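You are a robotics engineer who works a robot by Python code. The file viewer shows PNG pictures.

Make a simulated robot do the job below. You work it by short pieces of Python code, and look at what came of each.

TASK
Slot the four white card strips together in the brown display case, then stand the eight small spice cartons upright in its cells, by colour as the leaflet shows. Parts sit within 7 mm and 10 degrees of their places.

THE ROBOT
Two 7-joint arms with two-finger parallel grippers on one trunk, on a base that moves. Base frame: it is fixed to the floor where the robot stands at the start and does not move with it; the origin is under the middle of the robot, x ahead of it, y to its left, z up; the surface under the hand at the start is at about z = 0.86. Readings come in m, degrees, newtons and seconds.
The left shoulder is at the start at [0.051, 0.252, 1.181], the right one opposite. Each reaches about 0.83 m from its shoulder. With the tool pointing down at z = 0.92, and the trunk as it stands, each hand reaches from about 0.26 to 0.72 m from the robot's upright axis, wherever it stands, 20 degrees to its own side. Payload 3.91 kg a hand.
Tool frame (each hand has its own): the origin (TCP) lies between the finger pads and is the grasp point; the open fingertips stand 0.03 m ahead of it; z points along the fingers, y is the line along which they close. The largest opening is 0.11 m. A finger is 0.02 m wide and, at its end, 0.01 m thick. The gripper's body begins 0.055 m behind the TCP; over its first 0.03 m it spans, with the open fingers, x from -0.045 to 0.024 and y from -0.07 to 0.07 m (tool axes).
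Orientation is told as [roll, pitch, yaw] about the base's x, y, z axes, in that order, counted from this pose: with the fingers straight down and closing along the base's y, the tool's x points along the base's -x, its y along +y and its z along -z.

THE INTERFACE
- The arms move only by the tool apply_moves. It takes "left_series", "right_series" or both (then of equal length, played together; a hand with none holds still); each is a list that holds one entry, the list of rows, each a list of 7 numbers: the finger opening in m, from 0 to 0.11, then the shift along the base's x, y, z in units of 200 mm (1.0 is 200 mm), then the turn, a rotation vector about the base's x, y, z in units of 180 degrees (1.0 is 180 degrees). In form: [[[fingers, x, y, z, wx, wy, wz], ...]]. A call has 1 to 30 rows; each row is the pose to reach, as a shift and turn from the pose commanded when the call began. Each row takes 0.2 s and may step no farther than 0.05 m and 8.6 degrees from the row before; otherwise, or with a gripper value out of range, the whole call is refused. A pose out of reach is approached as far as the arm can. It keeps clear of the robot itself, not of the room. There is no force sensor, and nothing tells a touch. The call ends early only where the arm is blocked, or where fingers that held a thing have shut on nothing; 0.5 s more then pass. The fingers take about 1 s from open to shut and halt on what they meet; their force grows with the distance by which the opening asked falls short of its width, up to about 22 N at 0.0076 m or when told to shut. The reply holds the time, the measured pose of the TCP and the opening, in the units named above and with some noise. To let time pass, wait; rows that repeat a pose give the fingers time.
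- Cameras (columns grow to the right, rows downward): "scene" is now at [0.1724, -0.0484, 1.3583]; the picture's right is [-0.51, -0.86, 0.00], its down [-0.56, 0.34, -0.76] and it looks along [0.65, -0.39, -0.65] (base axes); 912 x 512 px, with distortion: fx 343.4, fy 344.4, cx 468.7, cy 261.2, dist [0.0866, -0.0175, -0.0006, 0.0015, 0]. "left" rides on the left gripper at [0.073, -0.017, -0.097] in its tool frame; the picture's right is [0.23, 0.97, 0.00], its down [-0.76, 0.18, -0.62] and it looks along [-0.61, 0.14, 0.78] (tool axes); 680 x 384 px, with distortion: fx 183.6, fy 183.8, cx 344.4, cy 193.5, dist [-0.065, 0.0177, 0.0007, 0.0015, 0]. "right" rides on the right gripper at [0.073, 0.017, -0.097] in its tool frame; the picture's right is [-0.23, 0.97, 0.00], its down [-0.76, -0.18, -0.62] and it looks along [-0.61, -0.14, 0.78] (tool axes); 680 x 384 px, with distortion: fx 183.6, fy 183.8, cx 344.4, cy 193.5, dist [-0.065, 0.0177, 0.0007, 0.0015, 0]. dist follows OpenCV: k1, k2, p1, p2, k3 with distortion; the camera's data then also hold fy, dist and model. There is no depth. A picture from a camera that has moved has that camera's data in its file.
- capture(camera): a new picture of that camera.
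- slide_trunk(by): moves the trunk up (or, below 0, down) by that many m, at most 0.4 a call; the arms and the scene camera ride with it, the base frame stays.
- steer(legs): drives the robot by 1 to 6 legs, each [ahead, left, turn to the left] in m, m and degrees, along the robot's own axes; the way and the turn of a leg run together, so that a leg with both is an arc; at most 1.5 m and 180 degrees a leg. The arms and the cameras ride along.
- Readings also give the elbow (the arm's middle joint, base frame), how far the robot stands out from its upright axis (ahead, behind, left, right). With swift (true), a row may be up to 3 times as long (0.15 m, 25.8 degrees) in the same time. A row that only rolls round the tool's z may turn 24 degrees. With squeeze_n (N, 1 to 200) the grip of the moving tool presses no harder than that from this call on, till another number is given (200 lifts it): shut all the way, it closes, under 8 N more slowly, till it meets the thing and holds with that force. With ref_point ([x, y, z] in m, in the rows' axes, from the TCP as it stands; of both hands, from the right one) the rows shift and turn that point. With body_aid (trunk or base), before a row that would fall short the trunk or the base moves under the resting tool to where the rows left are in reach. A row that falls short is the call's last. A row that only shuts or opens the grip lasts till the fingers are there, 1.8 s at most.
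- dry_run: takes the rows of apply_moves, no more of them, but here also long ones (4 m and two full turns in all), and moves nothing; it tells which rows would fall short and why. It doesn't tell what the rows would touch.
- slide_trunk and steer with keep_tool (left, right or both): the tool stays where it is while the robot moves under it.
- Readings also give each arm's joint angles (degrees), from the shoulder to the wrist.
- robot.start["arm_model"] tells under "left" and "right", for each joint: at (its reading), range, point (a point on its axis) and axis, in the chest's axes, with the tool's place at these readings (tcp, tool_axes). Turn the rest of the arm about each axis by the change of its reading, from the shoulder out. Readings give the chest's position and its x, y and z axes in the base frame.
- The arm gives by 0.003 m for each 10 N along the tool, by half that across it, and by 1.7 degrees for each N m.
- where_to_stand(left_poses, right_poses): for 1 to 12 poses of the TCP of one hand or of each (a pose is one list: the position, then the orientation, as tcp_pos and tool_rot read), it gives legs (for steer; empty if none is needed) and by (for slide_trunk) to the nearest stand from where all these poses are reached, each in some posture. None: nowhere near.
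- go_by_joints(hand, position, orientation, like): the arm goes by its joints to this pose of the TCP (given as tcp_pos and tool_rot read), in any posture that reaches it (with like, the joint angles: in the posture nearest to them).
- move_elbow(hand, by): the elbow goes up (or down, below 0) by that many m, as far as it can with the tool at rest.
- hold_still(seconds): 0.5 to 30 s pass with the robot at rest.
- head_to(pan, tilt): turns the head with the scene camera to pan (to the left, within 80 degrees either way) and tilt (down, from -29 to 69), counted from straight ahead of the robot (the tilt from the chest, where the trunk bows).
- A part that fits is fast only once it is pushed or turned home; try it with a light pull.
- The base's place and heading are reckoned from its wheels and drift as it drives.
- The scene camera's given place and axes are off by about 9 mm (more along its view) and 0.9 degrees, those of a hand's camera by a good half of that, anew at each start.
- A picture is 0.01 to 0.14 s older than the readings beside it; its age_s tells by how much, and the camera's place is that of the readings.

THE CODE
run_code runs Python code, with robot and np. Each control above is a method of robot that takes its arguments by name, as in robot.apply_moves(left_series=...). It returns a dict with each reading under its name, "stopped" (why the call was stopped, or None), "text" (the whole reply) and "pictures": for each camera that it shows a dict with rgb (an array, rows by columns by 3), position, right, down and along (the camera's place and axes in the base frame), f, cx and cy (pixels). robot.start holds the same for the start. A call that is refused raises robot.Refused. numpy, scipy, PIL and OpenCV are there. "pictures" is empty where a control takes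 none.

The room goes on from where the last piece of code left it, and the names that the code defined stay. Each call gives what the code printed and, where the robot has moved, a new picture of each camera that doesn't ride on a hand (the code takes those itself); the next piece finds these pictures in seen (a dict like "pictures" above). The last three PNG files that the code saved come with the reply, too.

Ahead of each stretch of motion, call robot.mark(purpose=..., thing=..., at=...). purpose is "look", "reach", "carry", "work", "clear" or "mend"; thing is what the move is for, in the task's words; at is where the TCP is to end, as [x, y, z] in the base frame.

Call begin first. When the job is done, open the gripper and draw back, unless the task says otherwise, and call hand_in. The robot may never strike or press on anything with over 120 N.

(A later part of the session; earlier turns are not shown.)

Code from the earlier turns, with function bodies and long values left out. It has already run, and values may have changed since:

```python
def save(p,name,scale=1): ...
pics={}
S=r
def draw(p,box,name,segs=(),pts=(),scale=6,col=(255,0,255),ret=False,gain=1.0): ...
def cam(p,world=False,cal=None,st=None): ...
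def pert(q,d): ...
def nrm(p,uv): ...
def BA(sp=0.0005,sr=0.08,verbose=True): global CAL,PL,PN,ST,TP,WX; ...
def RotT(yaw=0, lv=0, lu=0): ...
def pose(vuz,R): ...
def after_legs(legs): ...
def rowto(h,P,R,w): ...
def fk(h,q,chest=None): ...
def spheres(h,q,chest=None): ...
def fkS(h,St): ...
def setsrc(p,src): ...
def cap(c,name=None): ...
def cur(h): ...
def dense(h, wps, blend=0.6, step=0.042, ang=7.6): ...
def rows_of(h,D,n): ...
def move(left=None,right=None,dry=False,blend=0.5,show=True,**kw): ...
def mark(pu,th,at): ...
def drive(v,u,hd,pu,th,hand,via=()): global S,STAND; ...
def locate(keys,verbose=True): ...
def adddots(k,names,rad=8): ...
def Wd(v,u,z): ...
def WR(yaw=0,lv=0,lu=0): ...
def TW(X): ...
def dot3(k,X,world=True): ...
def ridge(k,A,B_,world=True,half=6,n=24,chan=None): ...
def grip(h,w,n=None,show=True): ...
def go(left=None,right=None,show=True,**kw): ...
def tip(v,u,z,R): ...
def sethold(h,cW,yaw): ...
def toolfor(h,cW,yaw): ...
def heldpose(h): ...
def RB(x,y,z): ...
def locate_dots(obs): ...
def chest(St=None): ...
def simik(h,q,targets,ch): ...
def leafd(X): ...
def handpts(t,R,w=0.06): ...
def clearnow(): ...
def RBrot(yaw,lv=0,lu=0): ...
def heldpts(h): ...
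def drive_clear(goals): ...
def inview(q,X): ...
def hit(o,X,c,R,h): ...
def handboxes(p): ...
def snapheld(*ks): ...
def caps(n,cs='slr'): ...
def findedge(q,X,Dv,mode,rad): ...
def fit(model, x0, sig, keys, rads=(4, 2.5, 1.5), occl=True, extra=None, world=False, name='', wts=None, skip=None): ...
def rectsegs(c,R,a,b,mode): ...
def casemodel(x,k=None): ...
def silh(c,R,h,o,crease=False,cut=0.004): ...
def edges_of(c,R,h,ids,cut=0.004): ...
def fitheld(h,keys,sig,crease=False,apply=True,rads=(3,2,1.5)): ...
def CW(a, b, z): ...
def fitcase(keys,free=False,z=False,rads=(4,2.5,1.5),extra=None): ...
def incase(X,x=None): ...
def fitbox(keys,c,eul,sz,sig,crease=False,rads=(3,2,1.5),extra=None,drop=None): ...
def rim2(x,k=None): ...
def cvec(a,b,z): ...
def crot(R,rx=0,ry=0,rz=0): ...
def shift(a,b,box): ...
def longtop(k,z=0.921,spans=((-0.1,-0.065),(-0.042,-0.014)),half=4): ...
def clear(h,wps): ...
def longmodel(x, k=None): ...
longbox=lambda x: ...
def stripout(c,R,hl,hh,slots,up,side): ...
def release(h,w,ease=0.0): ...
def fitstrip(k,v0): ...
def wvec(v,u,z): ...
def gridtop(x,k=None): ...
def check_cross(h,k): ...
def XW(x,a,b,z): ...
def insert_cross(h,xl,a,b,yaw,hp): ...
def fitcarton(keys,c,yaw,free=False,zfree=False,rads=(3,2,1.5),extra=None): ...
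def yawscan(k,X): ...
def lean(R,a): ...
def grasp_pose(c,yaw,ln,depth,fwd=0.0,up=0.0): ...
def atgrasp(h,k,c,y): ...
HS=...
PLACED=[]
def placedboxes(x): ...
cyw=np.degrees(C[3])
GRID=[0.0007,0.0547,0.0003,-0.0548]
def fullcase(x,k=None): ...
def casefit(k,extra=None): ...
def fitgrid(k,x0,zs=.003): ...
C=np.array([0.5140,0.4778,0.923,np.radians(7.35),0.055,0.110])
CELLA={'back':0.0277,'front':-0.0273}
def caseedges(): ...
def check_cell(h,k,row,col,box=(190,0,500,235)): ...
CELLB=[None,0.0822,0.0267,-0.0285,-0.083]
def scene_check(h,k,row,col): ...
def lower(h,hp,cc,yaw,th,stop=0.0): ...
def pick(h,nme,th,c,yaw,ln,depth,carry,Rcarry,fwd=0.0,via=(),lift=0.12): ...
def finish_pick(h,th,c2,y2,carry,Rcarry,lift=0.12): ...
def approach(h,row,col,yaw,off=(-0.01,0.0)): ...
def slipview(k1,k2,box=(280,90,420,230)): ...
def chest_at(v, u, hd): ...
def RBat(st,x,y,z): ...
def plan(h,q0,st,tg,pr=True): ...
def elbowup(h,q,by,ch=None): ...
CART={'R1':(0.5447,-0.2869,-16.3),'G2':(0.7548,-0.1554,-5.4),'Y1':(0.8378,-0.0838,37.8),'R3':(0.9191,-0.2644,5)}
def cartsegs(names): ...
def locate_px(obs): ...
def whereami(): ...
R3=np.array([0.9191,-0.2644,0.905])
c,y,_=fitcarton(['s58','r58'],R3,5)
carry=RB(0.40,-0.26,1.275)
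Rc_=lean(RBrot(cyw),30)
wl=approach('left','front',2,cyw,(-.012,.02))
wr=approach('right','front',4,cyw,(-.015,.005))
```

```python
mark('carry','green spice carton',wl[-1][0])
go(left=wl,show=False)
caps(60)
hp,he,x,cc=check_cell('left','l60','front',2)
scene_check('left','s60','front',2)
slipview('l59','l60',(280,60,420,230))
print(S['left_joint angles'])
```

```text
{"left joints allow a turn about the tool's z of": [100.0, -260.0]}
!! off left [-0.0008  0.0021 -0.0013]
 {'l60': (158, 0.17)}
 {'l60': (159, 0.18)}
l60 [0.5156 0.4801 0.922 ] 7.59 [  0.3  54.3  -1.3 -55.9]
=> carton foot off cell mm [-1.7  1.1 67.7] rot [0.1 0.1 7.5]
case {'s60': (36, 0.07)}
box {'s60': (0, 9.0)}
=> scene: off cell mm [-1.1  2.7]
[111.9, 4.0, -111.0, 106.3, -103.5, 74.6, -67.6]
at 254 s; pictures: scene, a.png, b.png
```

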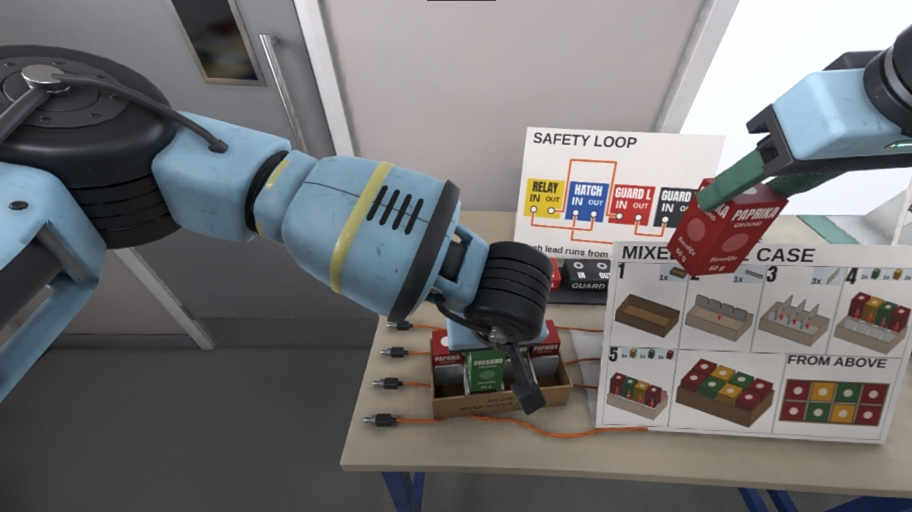

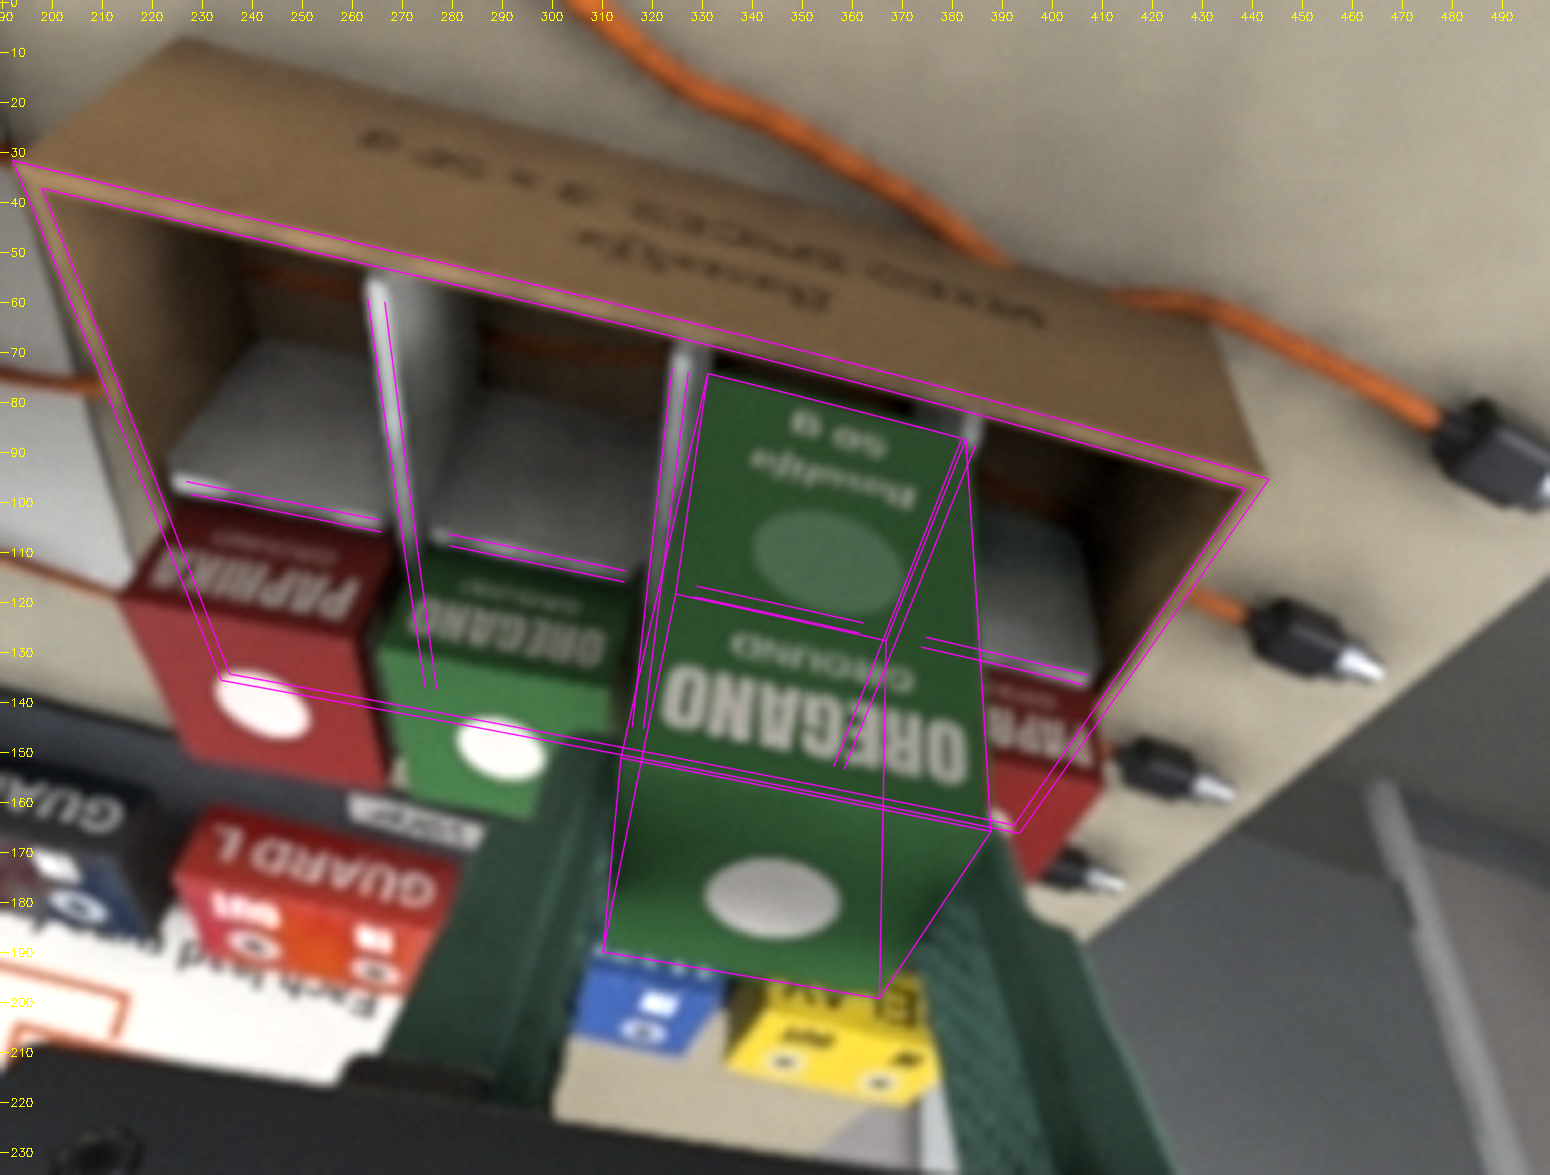

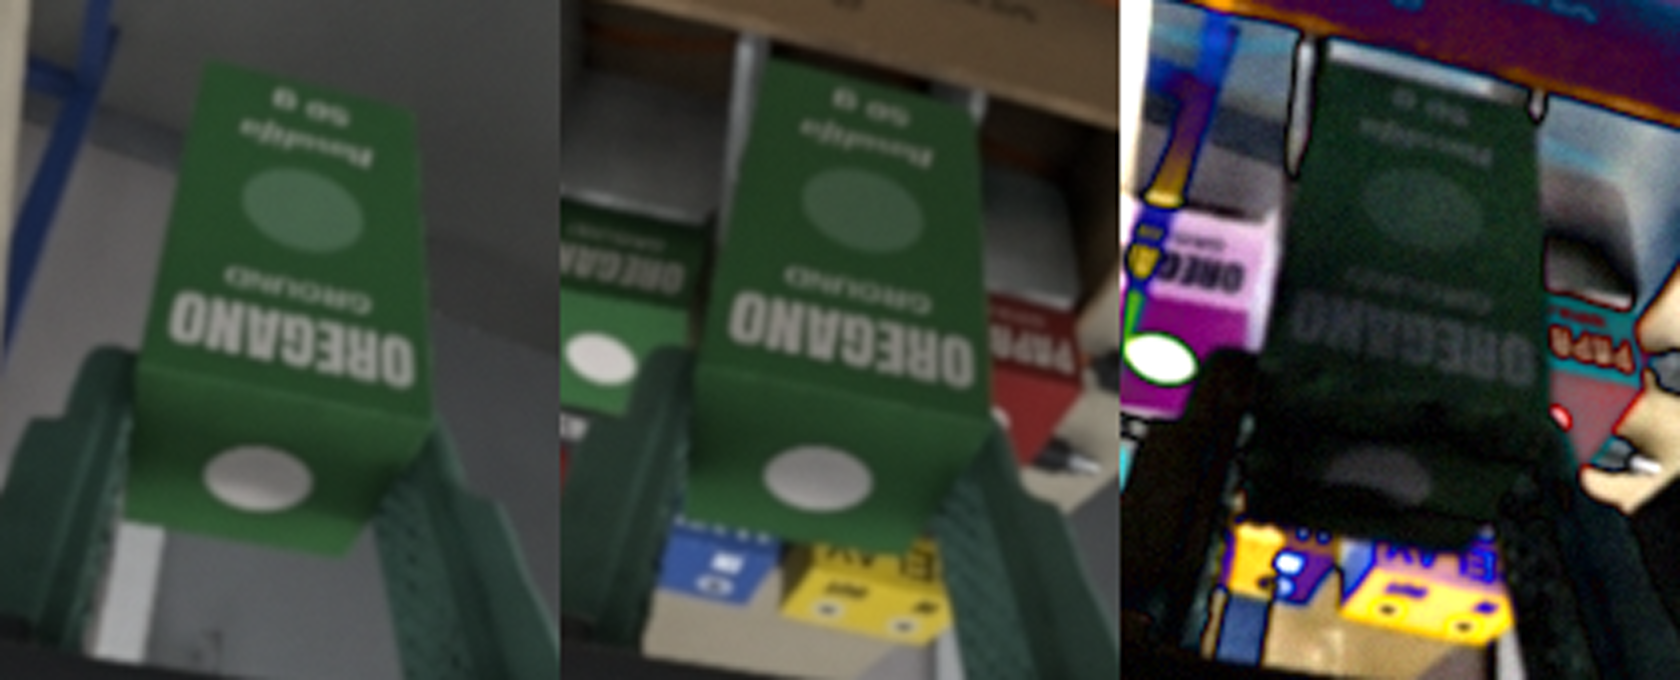

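```python
lower('left',hp,cc+np.array([-0.0004,0,0]),cyw+0.1,'green spice carton')
caps(61)
hp,he,x,cc=check_cell('left','l61','front',2)
slipview('l60','l61',(280,60,420,230))
```

```text
{"left joints allow a turn about the tool's z of": [110.0, -280.0]}
err [ 0.8125 -0.6508  1.9323]
 {'l61': (152, 0.18)}
 {'l61': (153, 0.18)}
l61 [0.5153 0.4794 0.9234] 7.59 [  0.2  54.3  -1.4 -55.9]
=> carton foot off cell mm [ 0.7  0.3 -0. ] rot [ 0.1 -0.   7.5]
at 256 s; pictures: scene, a.png, b.png
```

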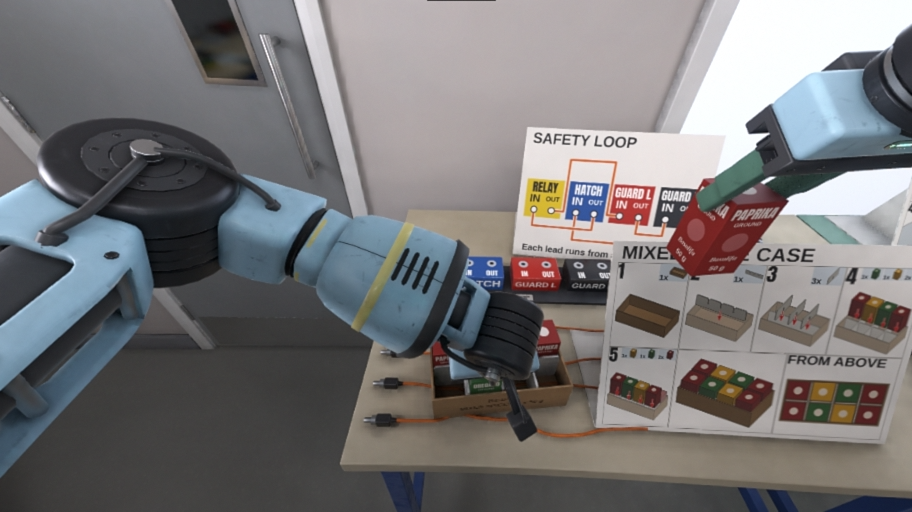

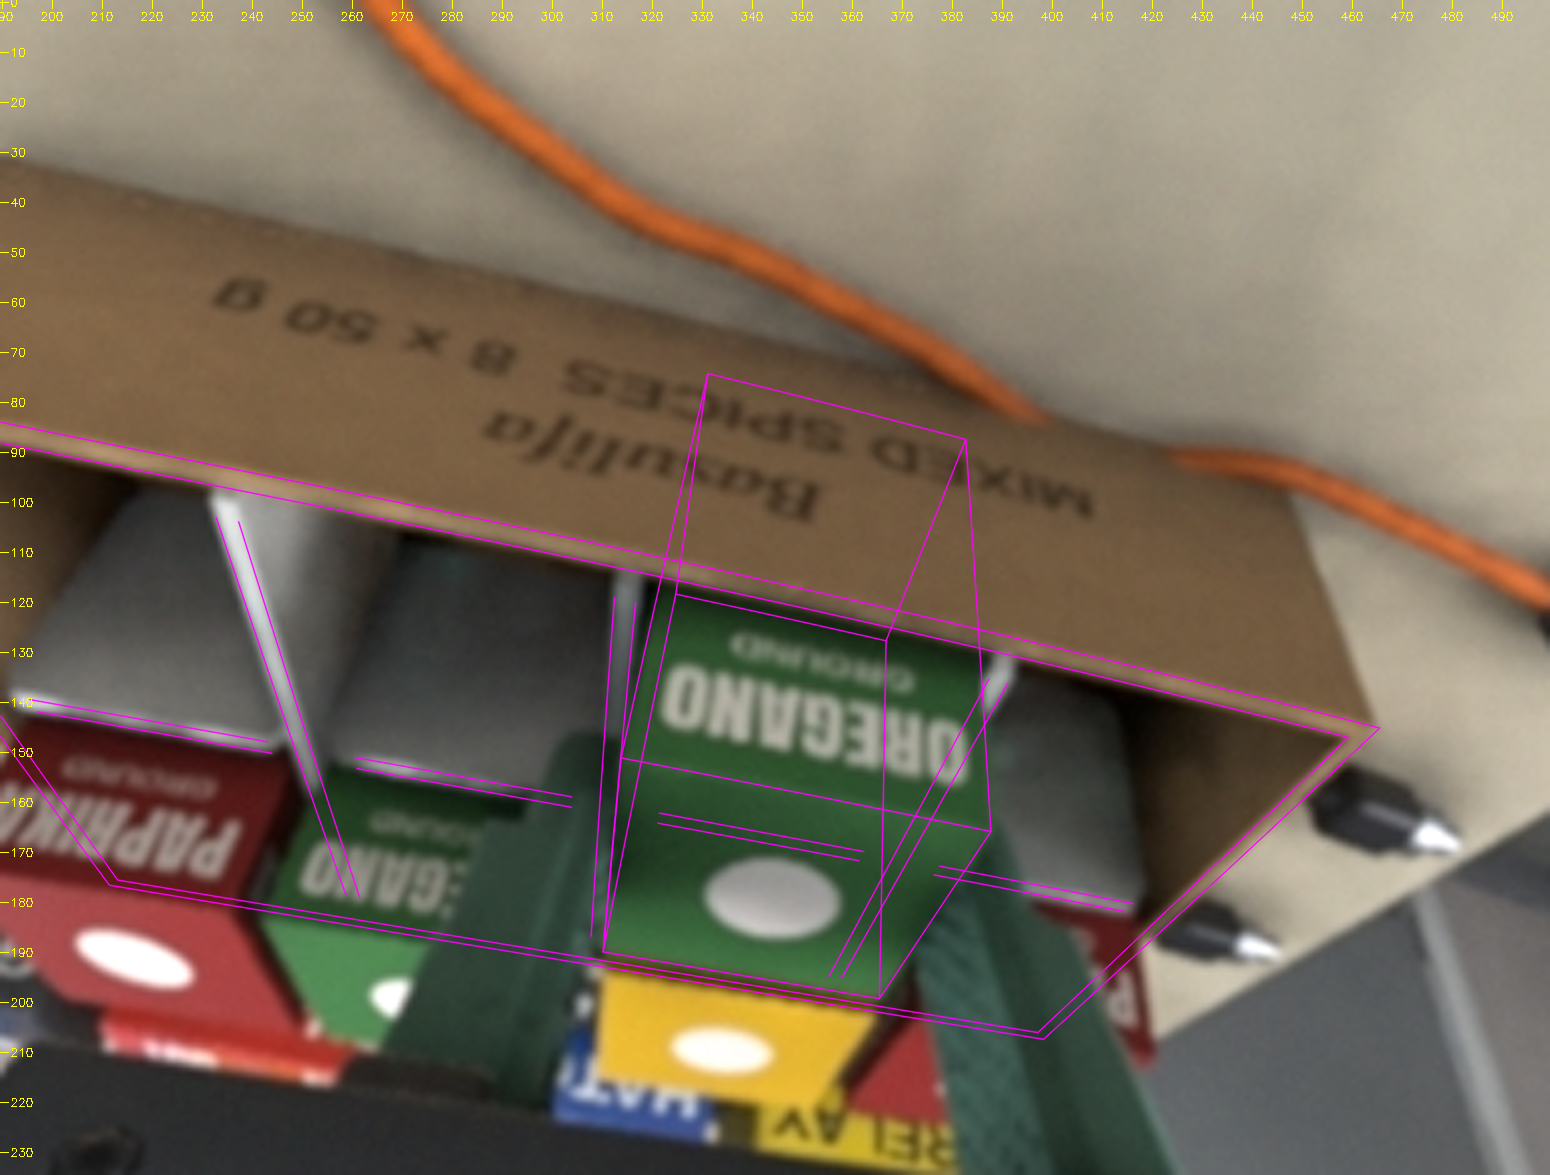

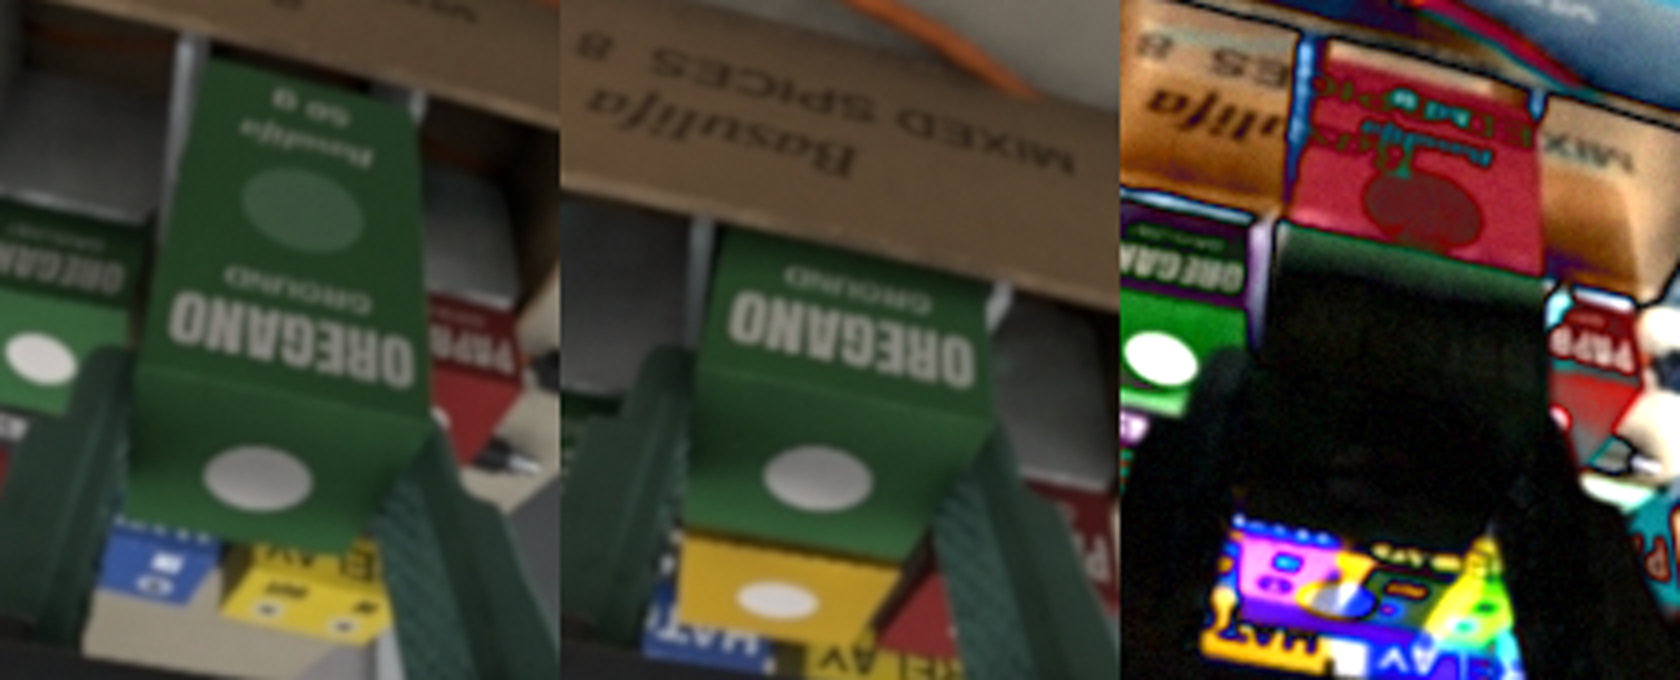

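```python
pe=RB(0.33,0.24,1.13);Re=RBrot(-10)
mark('clear','green spice carton',pe)
release('left',0.062,0.0);PLACED.append((-0.027,0.027))
t,R=cur('left')
wl=[(t+[0,0,0.04]+wvec(-0.005,0,0),R,0.062),(t+[0,0,0.10]+wvec(-0.02,0.06,0),R,0.072),(pe,Re,0.072)]
assert clear('left',wl)>0.05
go(left=wl,show=False)
caps(62)
C1=fitcase(['s62'],extra=placedboxes);print(C1)
C[:2]=[0.515,0.478];C[3]=np.radians(7.55);cyw=7.55
wr=approach('right','front',4,cyw,(-.02,.005));print(clear('right',wr),move(None,wr,dry=True))
print(clear('right',wr+[toolfor('right',CW(CELLA['front'],CELLB[4],0.908),cyw)]))
print(S['left_joint angles'],CELLA,CELLB,GRID)
```

```text
released 0.0622 None
left leaflet clearance arm 0.184 (end 0.466) hand 0.129 (end 0.418) q [ 127.   58. -110.  130.  -76.   84. -121.] elbow [0.2674 1.0495 1.3426]
{"left joints allow a turn about the tool's z of": [50.0, -300.0]}
case {'s62': (68, 0.08)}
[0.5149 0.4783 0.923  0.1336 0.055  0.11  ]
right leaflet clearance arm 0.149 (end 0.149) hand 0.029 (end 0.029) q [ 112.   39. -117.  130.   55.  -68.   94.] elbow [0.3644 0.0911 1.3067]
11 rows: every row is in reach
0.028609054296311585 True
right leaflet clearance arm 0.117 (end 0.117) hand 0.024 (end 0.024) q [ 103.   37. -121.  126.   43.  -66.   98.] elbow [0.375  0.1005 1.2639]
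0.02354923061874663
[127.4, 57.7, -110.3, 129.8, -75.3, 84.2, -121.7] {'back': 0.0277, 'front': -0.0273} [None, 0.0822, 0.0267, -0.0285, -0.083] [0.0002, 0.0543, -0.0009, -0.0562]
at 259 s; pictures: scene
```

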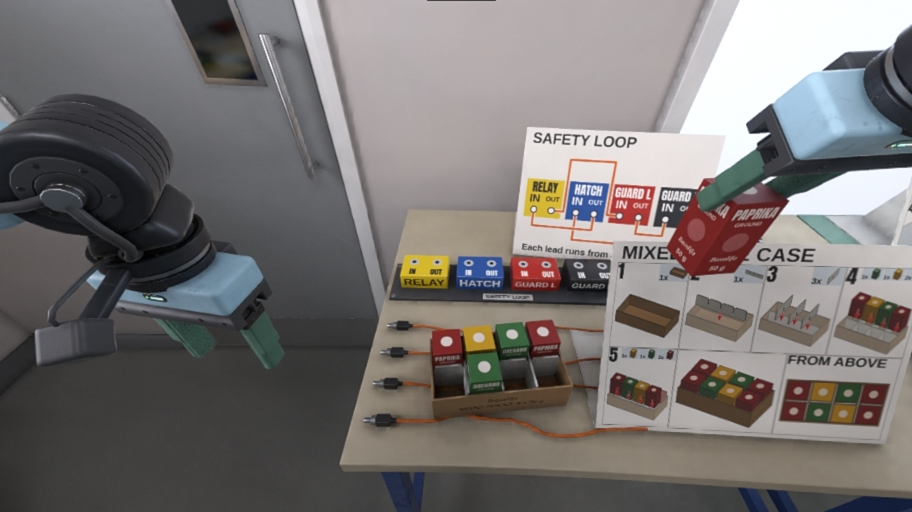

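```python
mark('carry','red spice carton',wr[-1][0])
go(right=wr,show=False)
caps(63);clearnow()
hp,he,x,cc=check_cell('right','r63','front',4,box=(230,0,540,235))
scene_check('right','s63','front',4)
slipview('r62','r63',(270,60,410,230))
print(S['right_joint angles'])
save(pics['l63']['rgb'],'c.png',2)
```

```text
{"right joints allow a turn about the tool's z of": [130.0, -290.0]}
left now arm 0.463 hand 0.417
right now arm 0.149 hand 0.028
 {'r63': (125, 0.15)}
 {'r63': (123, 0.14)}
r63 [0.5155 0.4768 0.924 ] 7.63 [  0.5  54.3  -0.9 -55.4]
=> carton foot off cell mm [-0.3 -0.1 66.9] rot [-0.3 -0.1  7.3]
case {'s63': (59, 0.12)}
box {'s63': (13, 0.14)}
=> scene: off cell mm [-0.6  0.8]
[110.7, 38.8, -116.0, 129.9, 54.2, -68.9, 94.2]
at 262 s; pictures: scene, a.png, b.png, c.png
```

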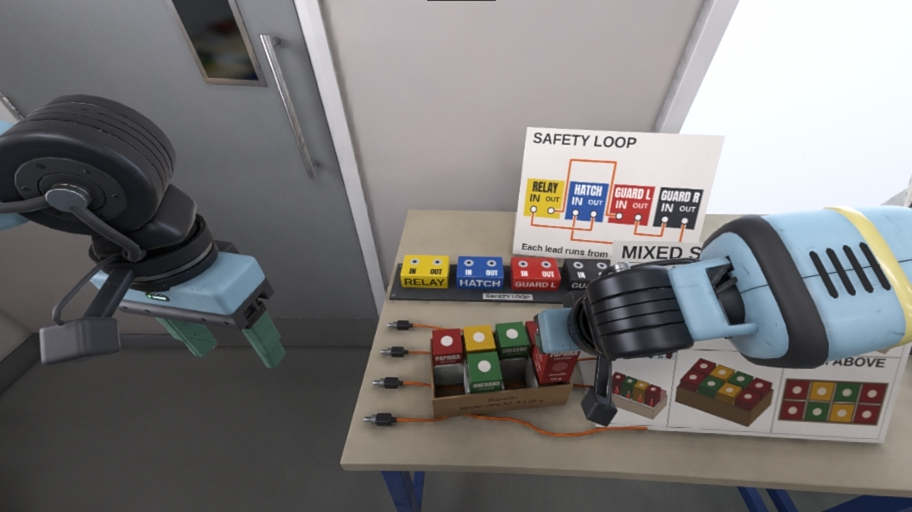

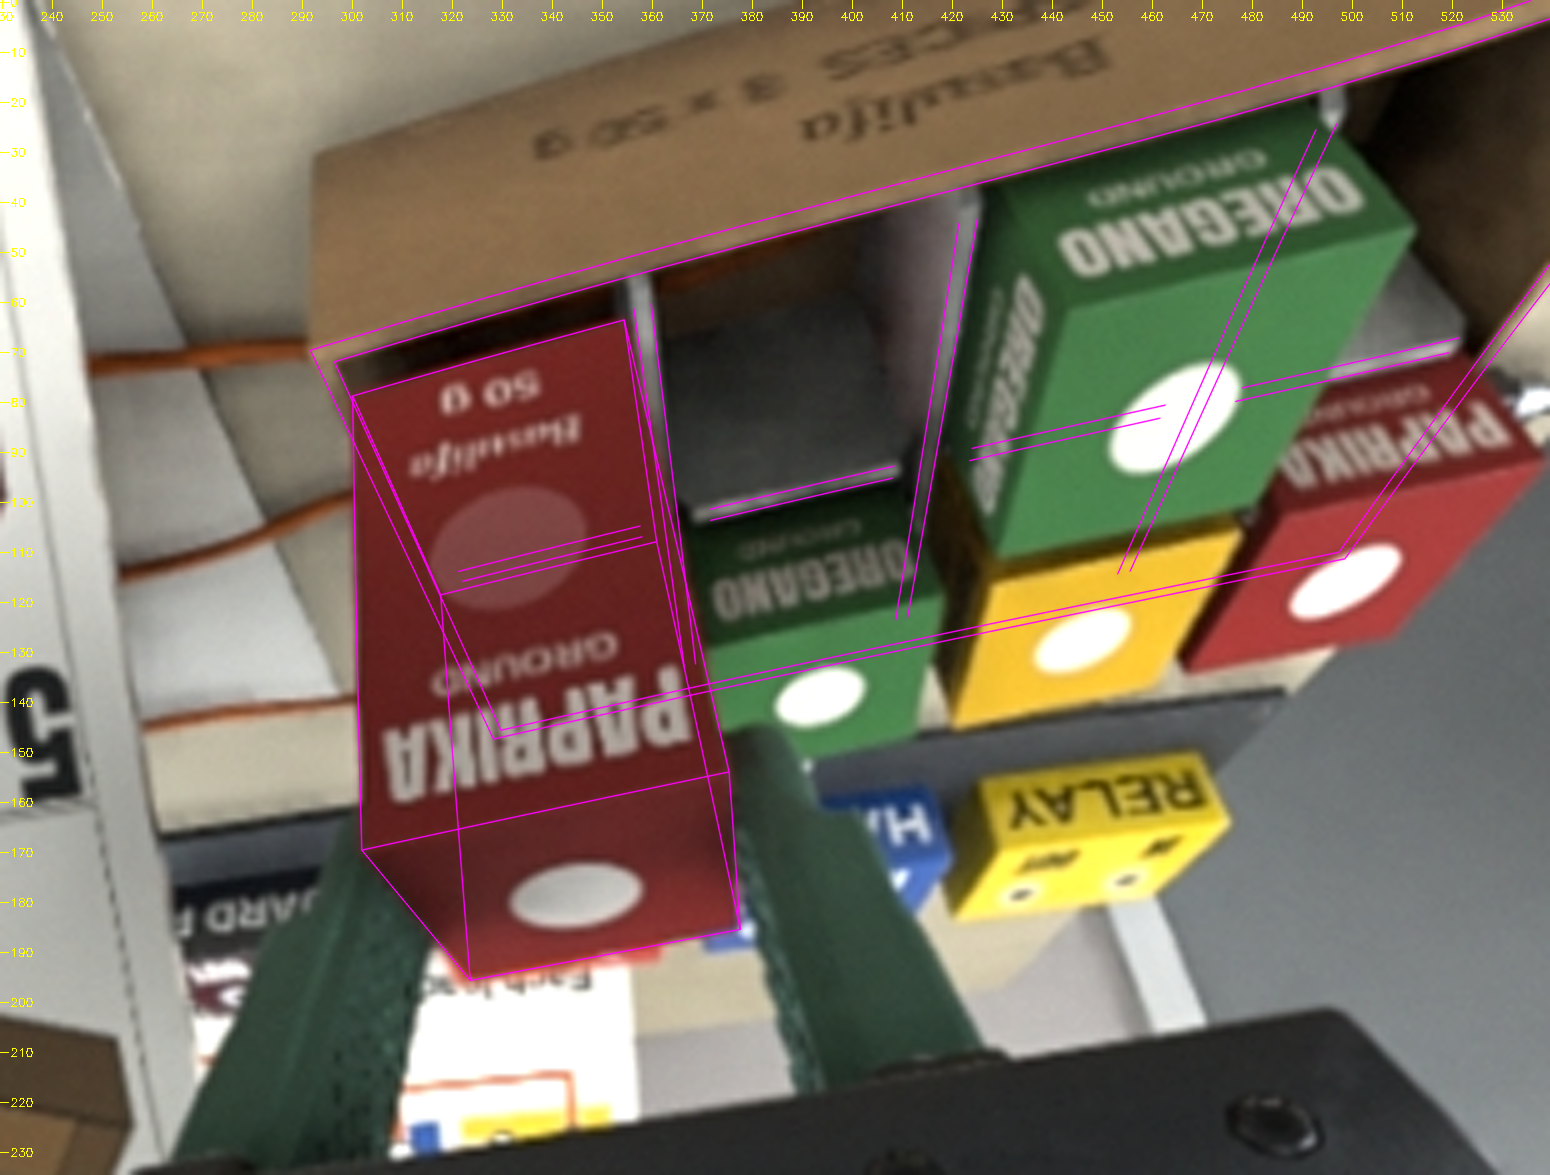

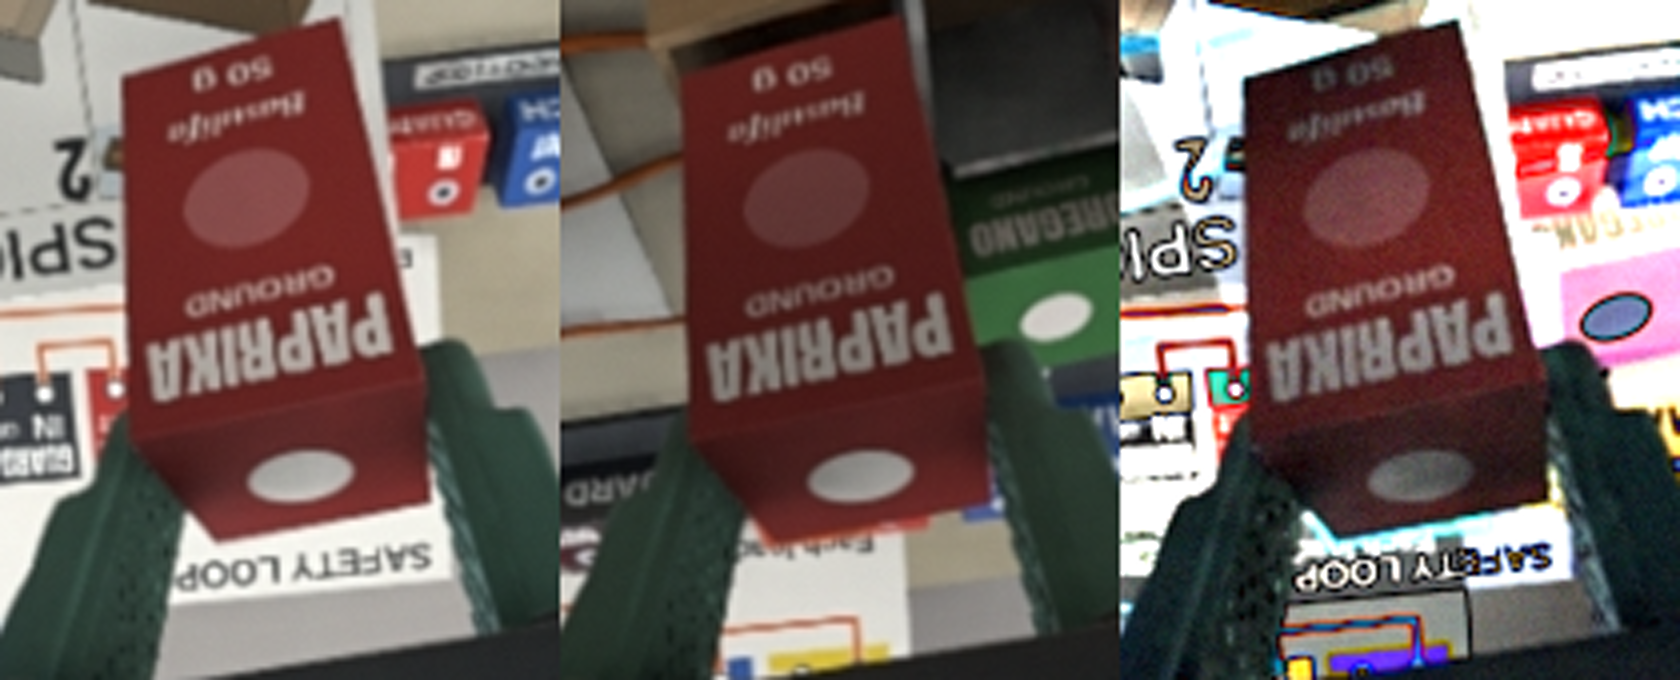

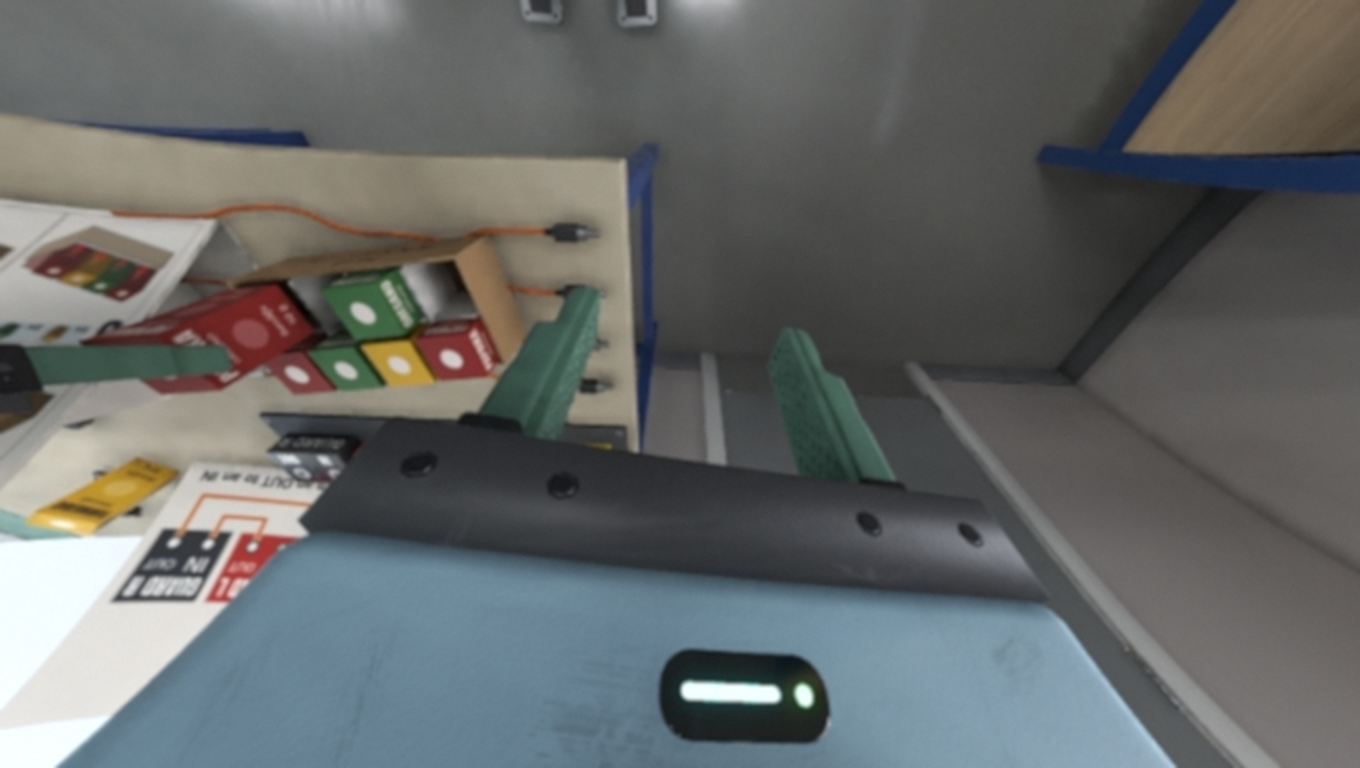

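```python
lower('right',hp,cc+np.array([-0.0006,0,0]),cyw,'red spice carton')
caps(64);clearnow()
hp,he,x,cc=check_cell('right','r64','front',4,box=(200,0,510,235))
slipview('r63','r64',(270,60,410,230))
```

```text
{"right joints allow a turn about the tool's z of": [160.0, -290.0]}
err [ 0.7439  2.2201 -0.3382]
left now arm 0.463 hand 0.417
right now arm 0.116 hand 0.025
 {'r64': (112, 0.09)}
 {'r64': (115, 0.1)}
r64 [0.5154 0.4779 0.9231] 7.58 [  0.3  54.3  -0.8 -55.3]
=> carton foot off cell mm [0.7 1.4 0.1] rot [ 0.2 -0.1  7.8]
at 265 s; pictures: scene, a.png, b.png
```

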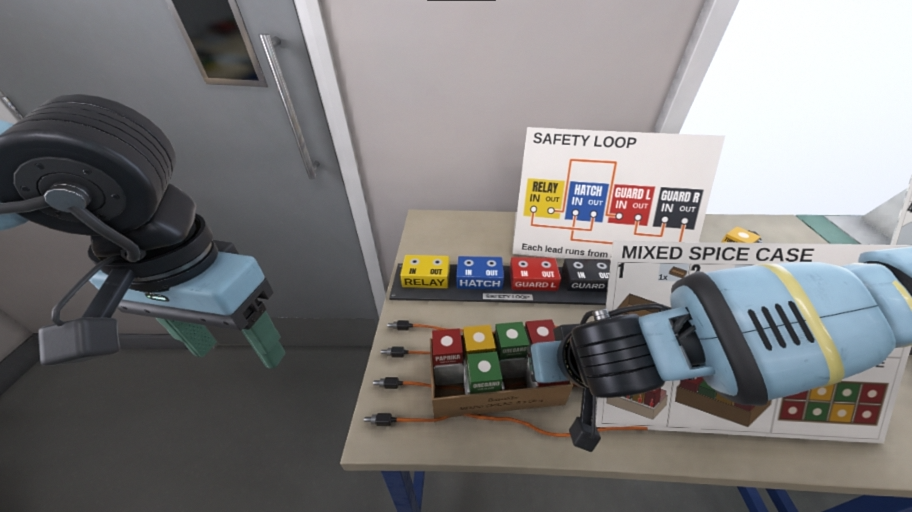

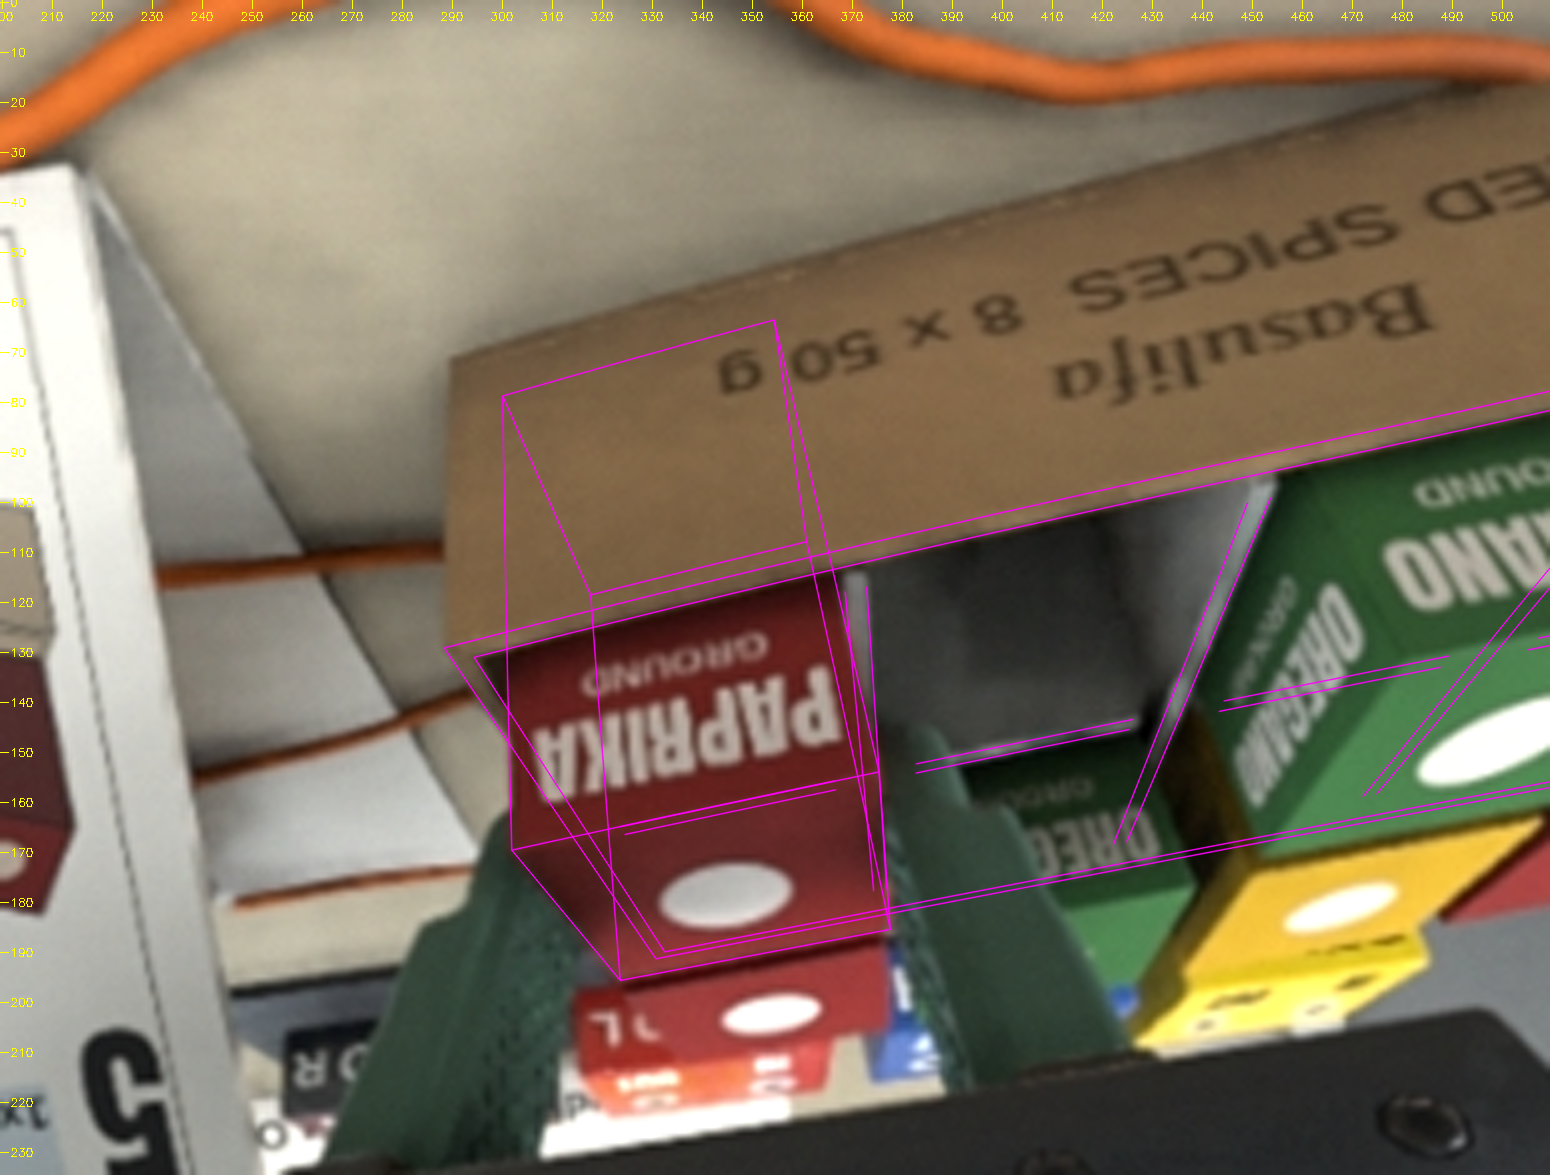

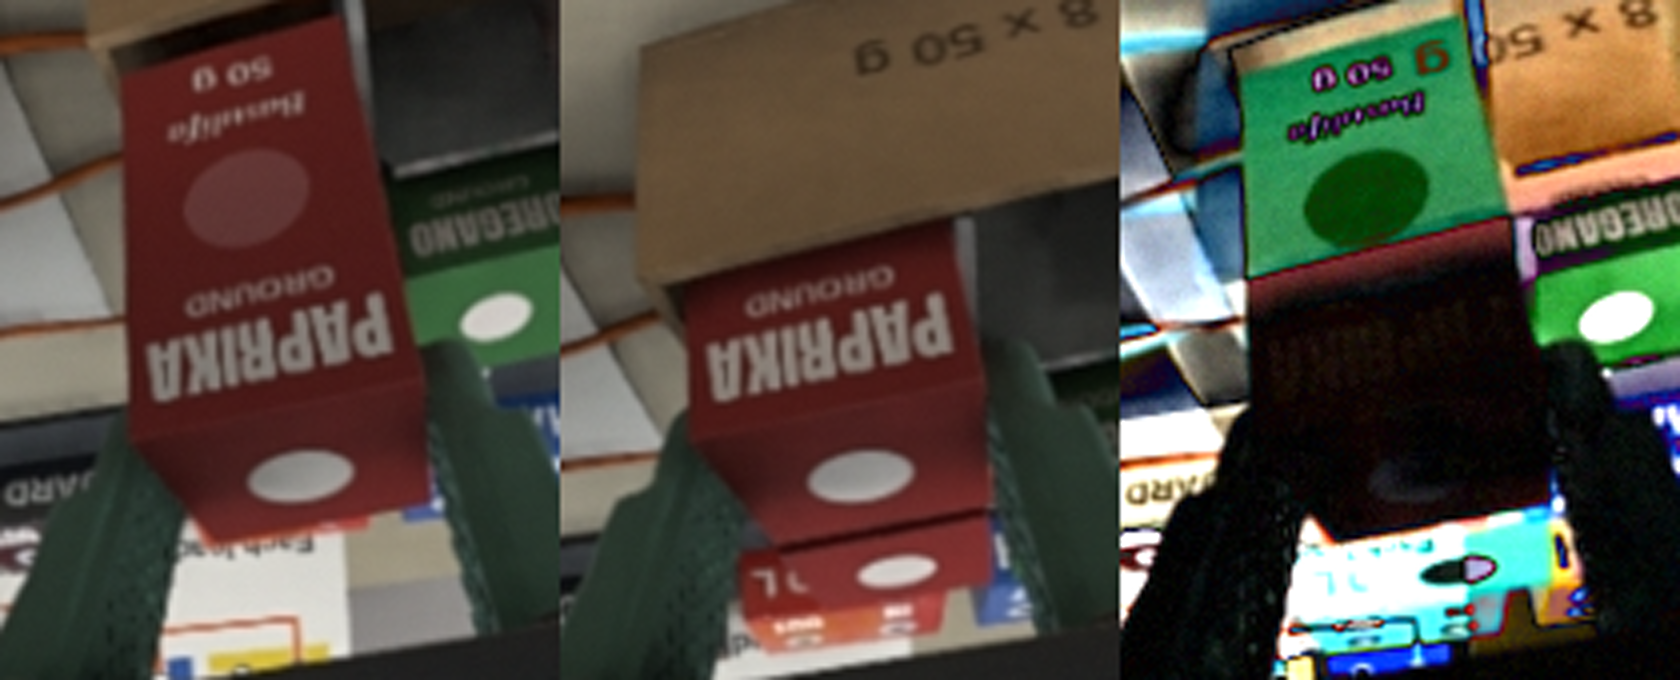

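```python
pe=RB(0.34,-0.33,1.215);Re=RBrot(12)
mark('clear','red spice carton',pe)
release('right',0.059,0.0);PLACED.append((-0.0268,-0.0818))
t,R=cur('right')
wr=[(t+wvec(-0.015,0,0.04),R,0.059),(t+wvec(-0.05,0.0,0.13),R,0.072),(pe,Re,0.072)]
assert clear('right',wr)>0.022
go(right=wr,show=False)
caps(65);print(fitcase(['s65'],extra=placedboxes))
R1=np.array([0.5447,-0.2869,0.905]);Y1=np.array([0.8378,-0.0838,0.905])
g,Rg=grasp_pose(R1,-16.3,0,0.009)
for st in [(0.08,-0.22,-0.3),(0.08,-0.26,-0.3),(0.08,-0.30,-0.3),(0.08,-0.35,-0.3),(0.08,-0.22,-10)]:
    plan('left',S['left_joint angles'],st,[(g-Rg[:,2]*0.075,Rg),(g,Rg)]);drive_clear([st])
g,Rg=grasp_pose(Y1,37.8,0,0.009)
for st in [(0.2,0.01,24.7),(0.17,-0.03,24.7),(0.2,0.06,24.7)]:
    plan('right',S['right_joint angles'],st,[(g-Rg[:,2]*0.075,Rg),(g,Rg)])
for st in [(0.085,0.53,-0.3),(0.085,0.56,-0.3)]:
    c=CW(CELLA['front'],CELLB[1],0.918);gg,RR=grasp_pose(c,cyw,0,0.009)
    plan('left',S['left_joint angles'],st,[(gg+[0,0,.14],RR),(gg,RR)])
    c=CW(CELLA['front'],CELLB[3],0.918);gg,RR=grasp_pose(c,cyw,0,0.009)
    plan('right',S['right_joint angles'],st,[(gg+[0,0,.14],RR),(gg,RR)])
```

```text
released 0.0593 None
right leaflet clearance arm 0.124 (end 0.262) hand 0.026 (end 0.157) q [ 136.   67. -106.  121.  112.  -99.   41.] elbow [ 0.2195 -0.0191  1.3439]
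{"right joints allow a turn about the tool's z of": [130.0, -210.0]}
case {'s65': (60, 0.13)}
[0.5148 0.4784 0.923  0.1325 0.055  0.11  ]
left (0.08, -0.22, -0.3) arm 0.079 hand 0.038 err 0.000 [ 100.   -3. -111.   70.  -80.   71. -125.] elbow [ 0.422 -0.021  1.258]
drive: leaflet clearance 0.124, table leg 0.349
left (0.08, -0.26, -0.3) arm 0.079 hand 0.046 err 0.000 [ 101.    4. -112.   77.  -81.   70. -125.] elbow [ 0.425 -0.021  1.264]
drive: leaflet clearance 0.124, table leg 0.342
left (0.08, -0.3, -0.3) arm 0.080 hand 0.056 err 0.000 [ 102.   10. -113.   83.  -83.   69. -125.] elbow [ 0.424 -0.024  1.269]
drive: leaflet clearance 0.124, table leg 0.340
left (0.08, -0.35, -0.3) arm 0.083 hand 0.071 err 0.000 [ 103.   18. -114.   89.  -84.   68. -127.] elbow [ 0.417 -0.029  1.273]
drive: leaflet clearance 0.124, table leg 0.340
left (0.08, -0.22, -10) arm 0.072 hand 0.036 err 0.000 [ 103.    9. -113.   82.  -82.   69. -116.] elbow [ 0.466 -0.009  1.269]
drive: leaflet clearance 0.085, table leg 0.349
right (0.2, 0.01, 24.7) arm 0.077 hand 0.039 err 0.000 [ 102.   43. -114.   74.   99.  -70.   15.] elbow [ 0.639 -0.299  1.26 ]
right (0.17, -0.03, 24.7) arm 0.077 hand 0.039 err 0.000 [  99.   33. -112.   59.  102.  -72.   10.] elbow [ 0.618 -0.282  1.248]
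right (0.2, 0.06, 24.7) arm 0.077 hand 0.039 err 0.000 [ 103.   50. -115.   77.   98.  -70.   12.] elbow [ 0.628 -0.286  1.262]
left (0.085, 0.53, -0.3) arm 0.204 hand 0.182 err 0.000 [ 109.   14. -116.  102.  -85.   65.  -87.] elbow [0.423 0.831 1.302]
right (0.085, 0.53, -0.3) arm 0.083 hand 0.073 err 0.000 [ 107.   22. -116.  104.   94.  -66.   72.] elbow [0.409 0.174 1.295]
left (0.085, 0.56, -0.3) arm 0.204 hand 0.182 err 0.000 [ 108.    9. -116.   98.  -83.   65.  -87.] elbow [0.427 0.833 1.301]
right (0.085, 0.56, -0.3) arm 0.085 hand 0.073 err 0.000 [ 108.   27. -116.  106.   92.  -67.   70.] elbow [0.399 0.177 1.294]
at 268 s; pictures: scene
```

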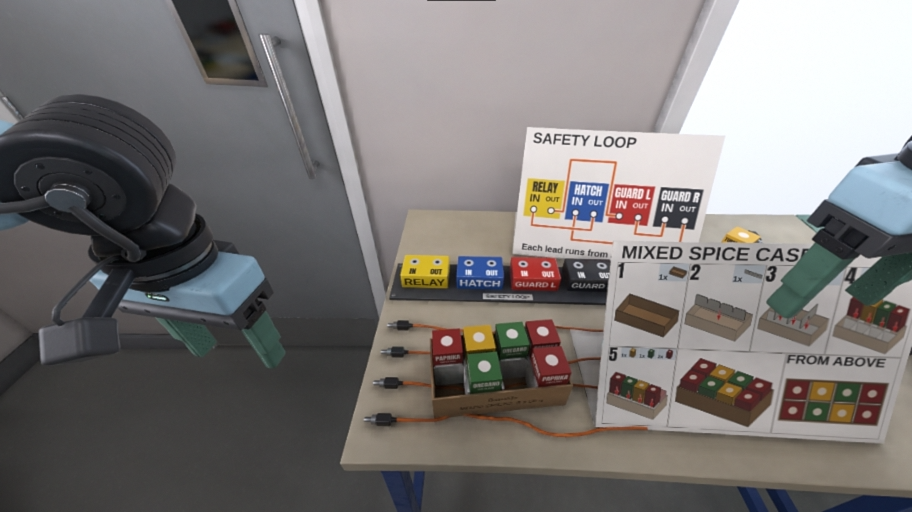

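```python
r=drive(0.08,-0.32,-0.3,'reach','red spice carton','left')
caps(66);locate(['s66']);whereami()
c,y,_=fitcarton(['s66','l66','r66'],R1,-16.3);print(c,y)
for k in ['s66','l66','r66']: print(k,fitcarton([k],c,y)[:2])
draw(cam('s66',True),(280,200,620,512),'b.png',cartsegs(CART),scale=3)
```

```text
t 275.6 stopped None
left T [ 0.3903 -0.0636  1.1295] rot [0.1, 0.3, -51.9] w 0.07 q [127.1, 57.5, -110.4, 129.6, -75.4, 84.1, -121.7] elbT [0.2451 0.2078 1.3444]
right T [ 0.4188 -0.6329  1.2146] rot [-0.1, -0.4, -29.4] w 0.0717 q [135.3, 68.0, -105.0, 120.9, 111.3, -99.6, 40.7] elbT [ 0.222  -0.861   1.3413]
robot T [ 0.071  -0.3183] -41.6 trunk [-0.509, 0.005] out [0.388, 0.28, 0.587, 0.623] head [0.0, 42.1]
stand 16 [95] shift [ 0.0117 -0.0117] deg -1.99 rms 0.11
robot [ 0.0827 -0.3299] -0.18534621855303257
box {'s66': (75, 0.36), 'l66': (33, 0.33), 'r66': (78, 0.23)}
[ 0.5432 -0.2877  0.905 ] -17.45015611128256
box {'s66': (73, 0.16)}
s66 (array([ 0.5444, -0.2872,  0.905 ]), np.float64(-17.624188340337263))
box {'l66': (29, 0.13)}
l66 (array([ 0.5421, -0.2874,  0.905 ]), np.float64(-17.858755374481106))
box {'r66': (75, 0.16)}
r66 (array([ 0.543 , -0.2886,  0.905 ]), np.float64(-17.841694646246307))
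at 276 s; pictures: scene, b.png
```

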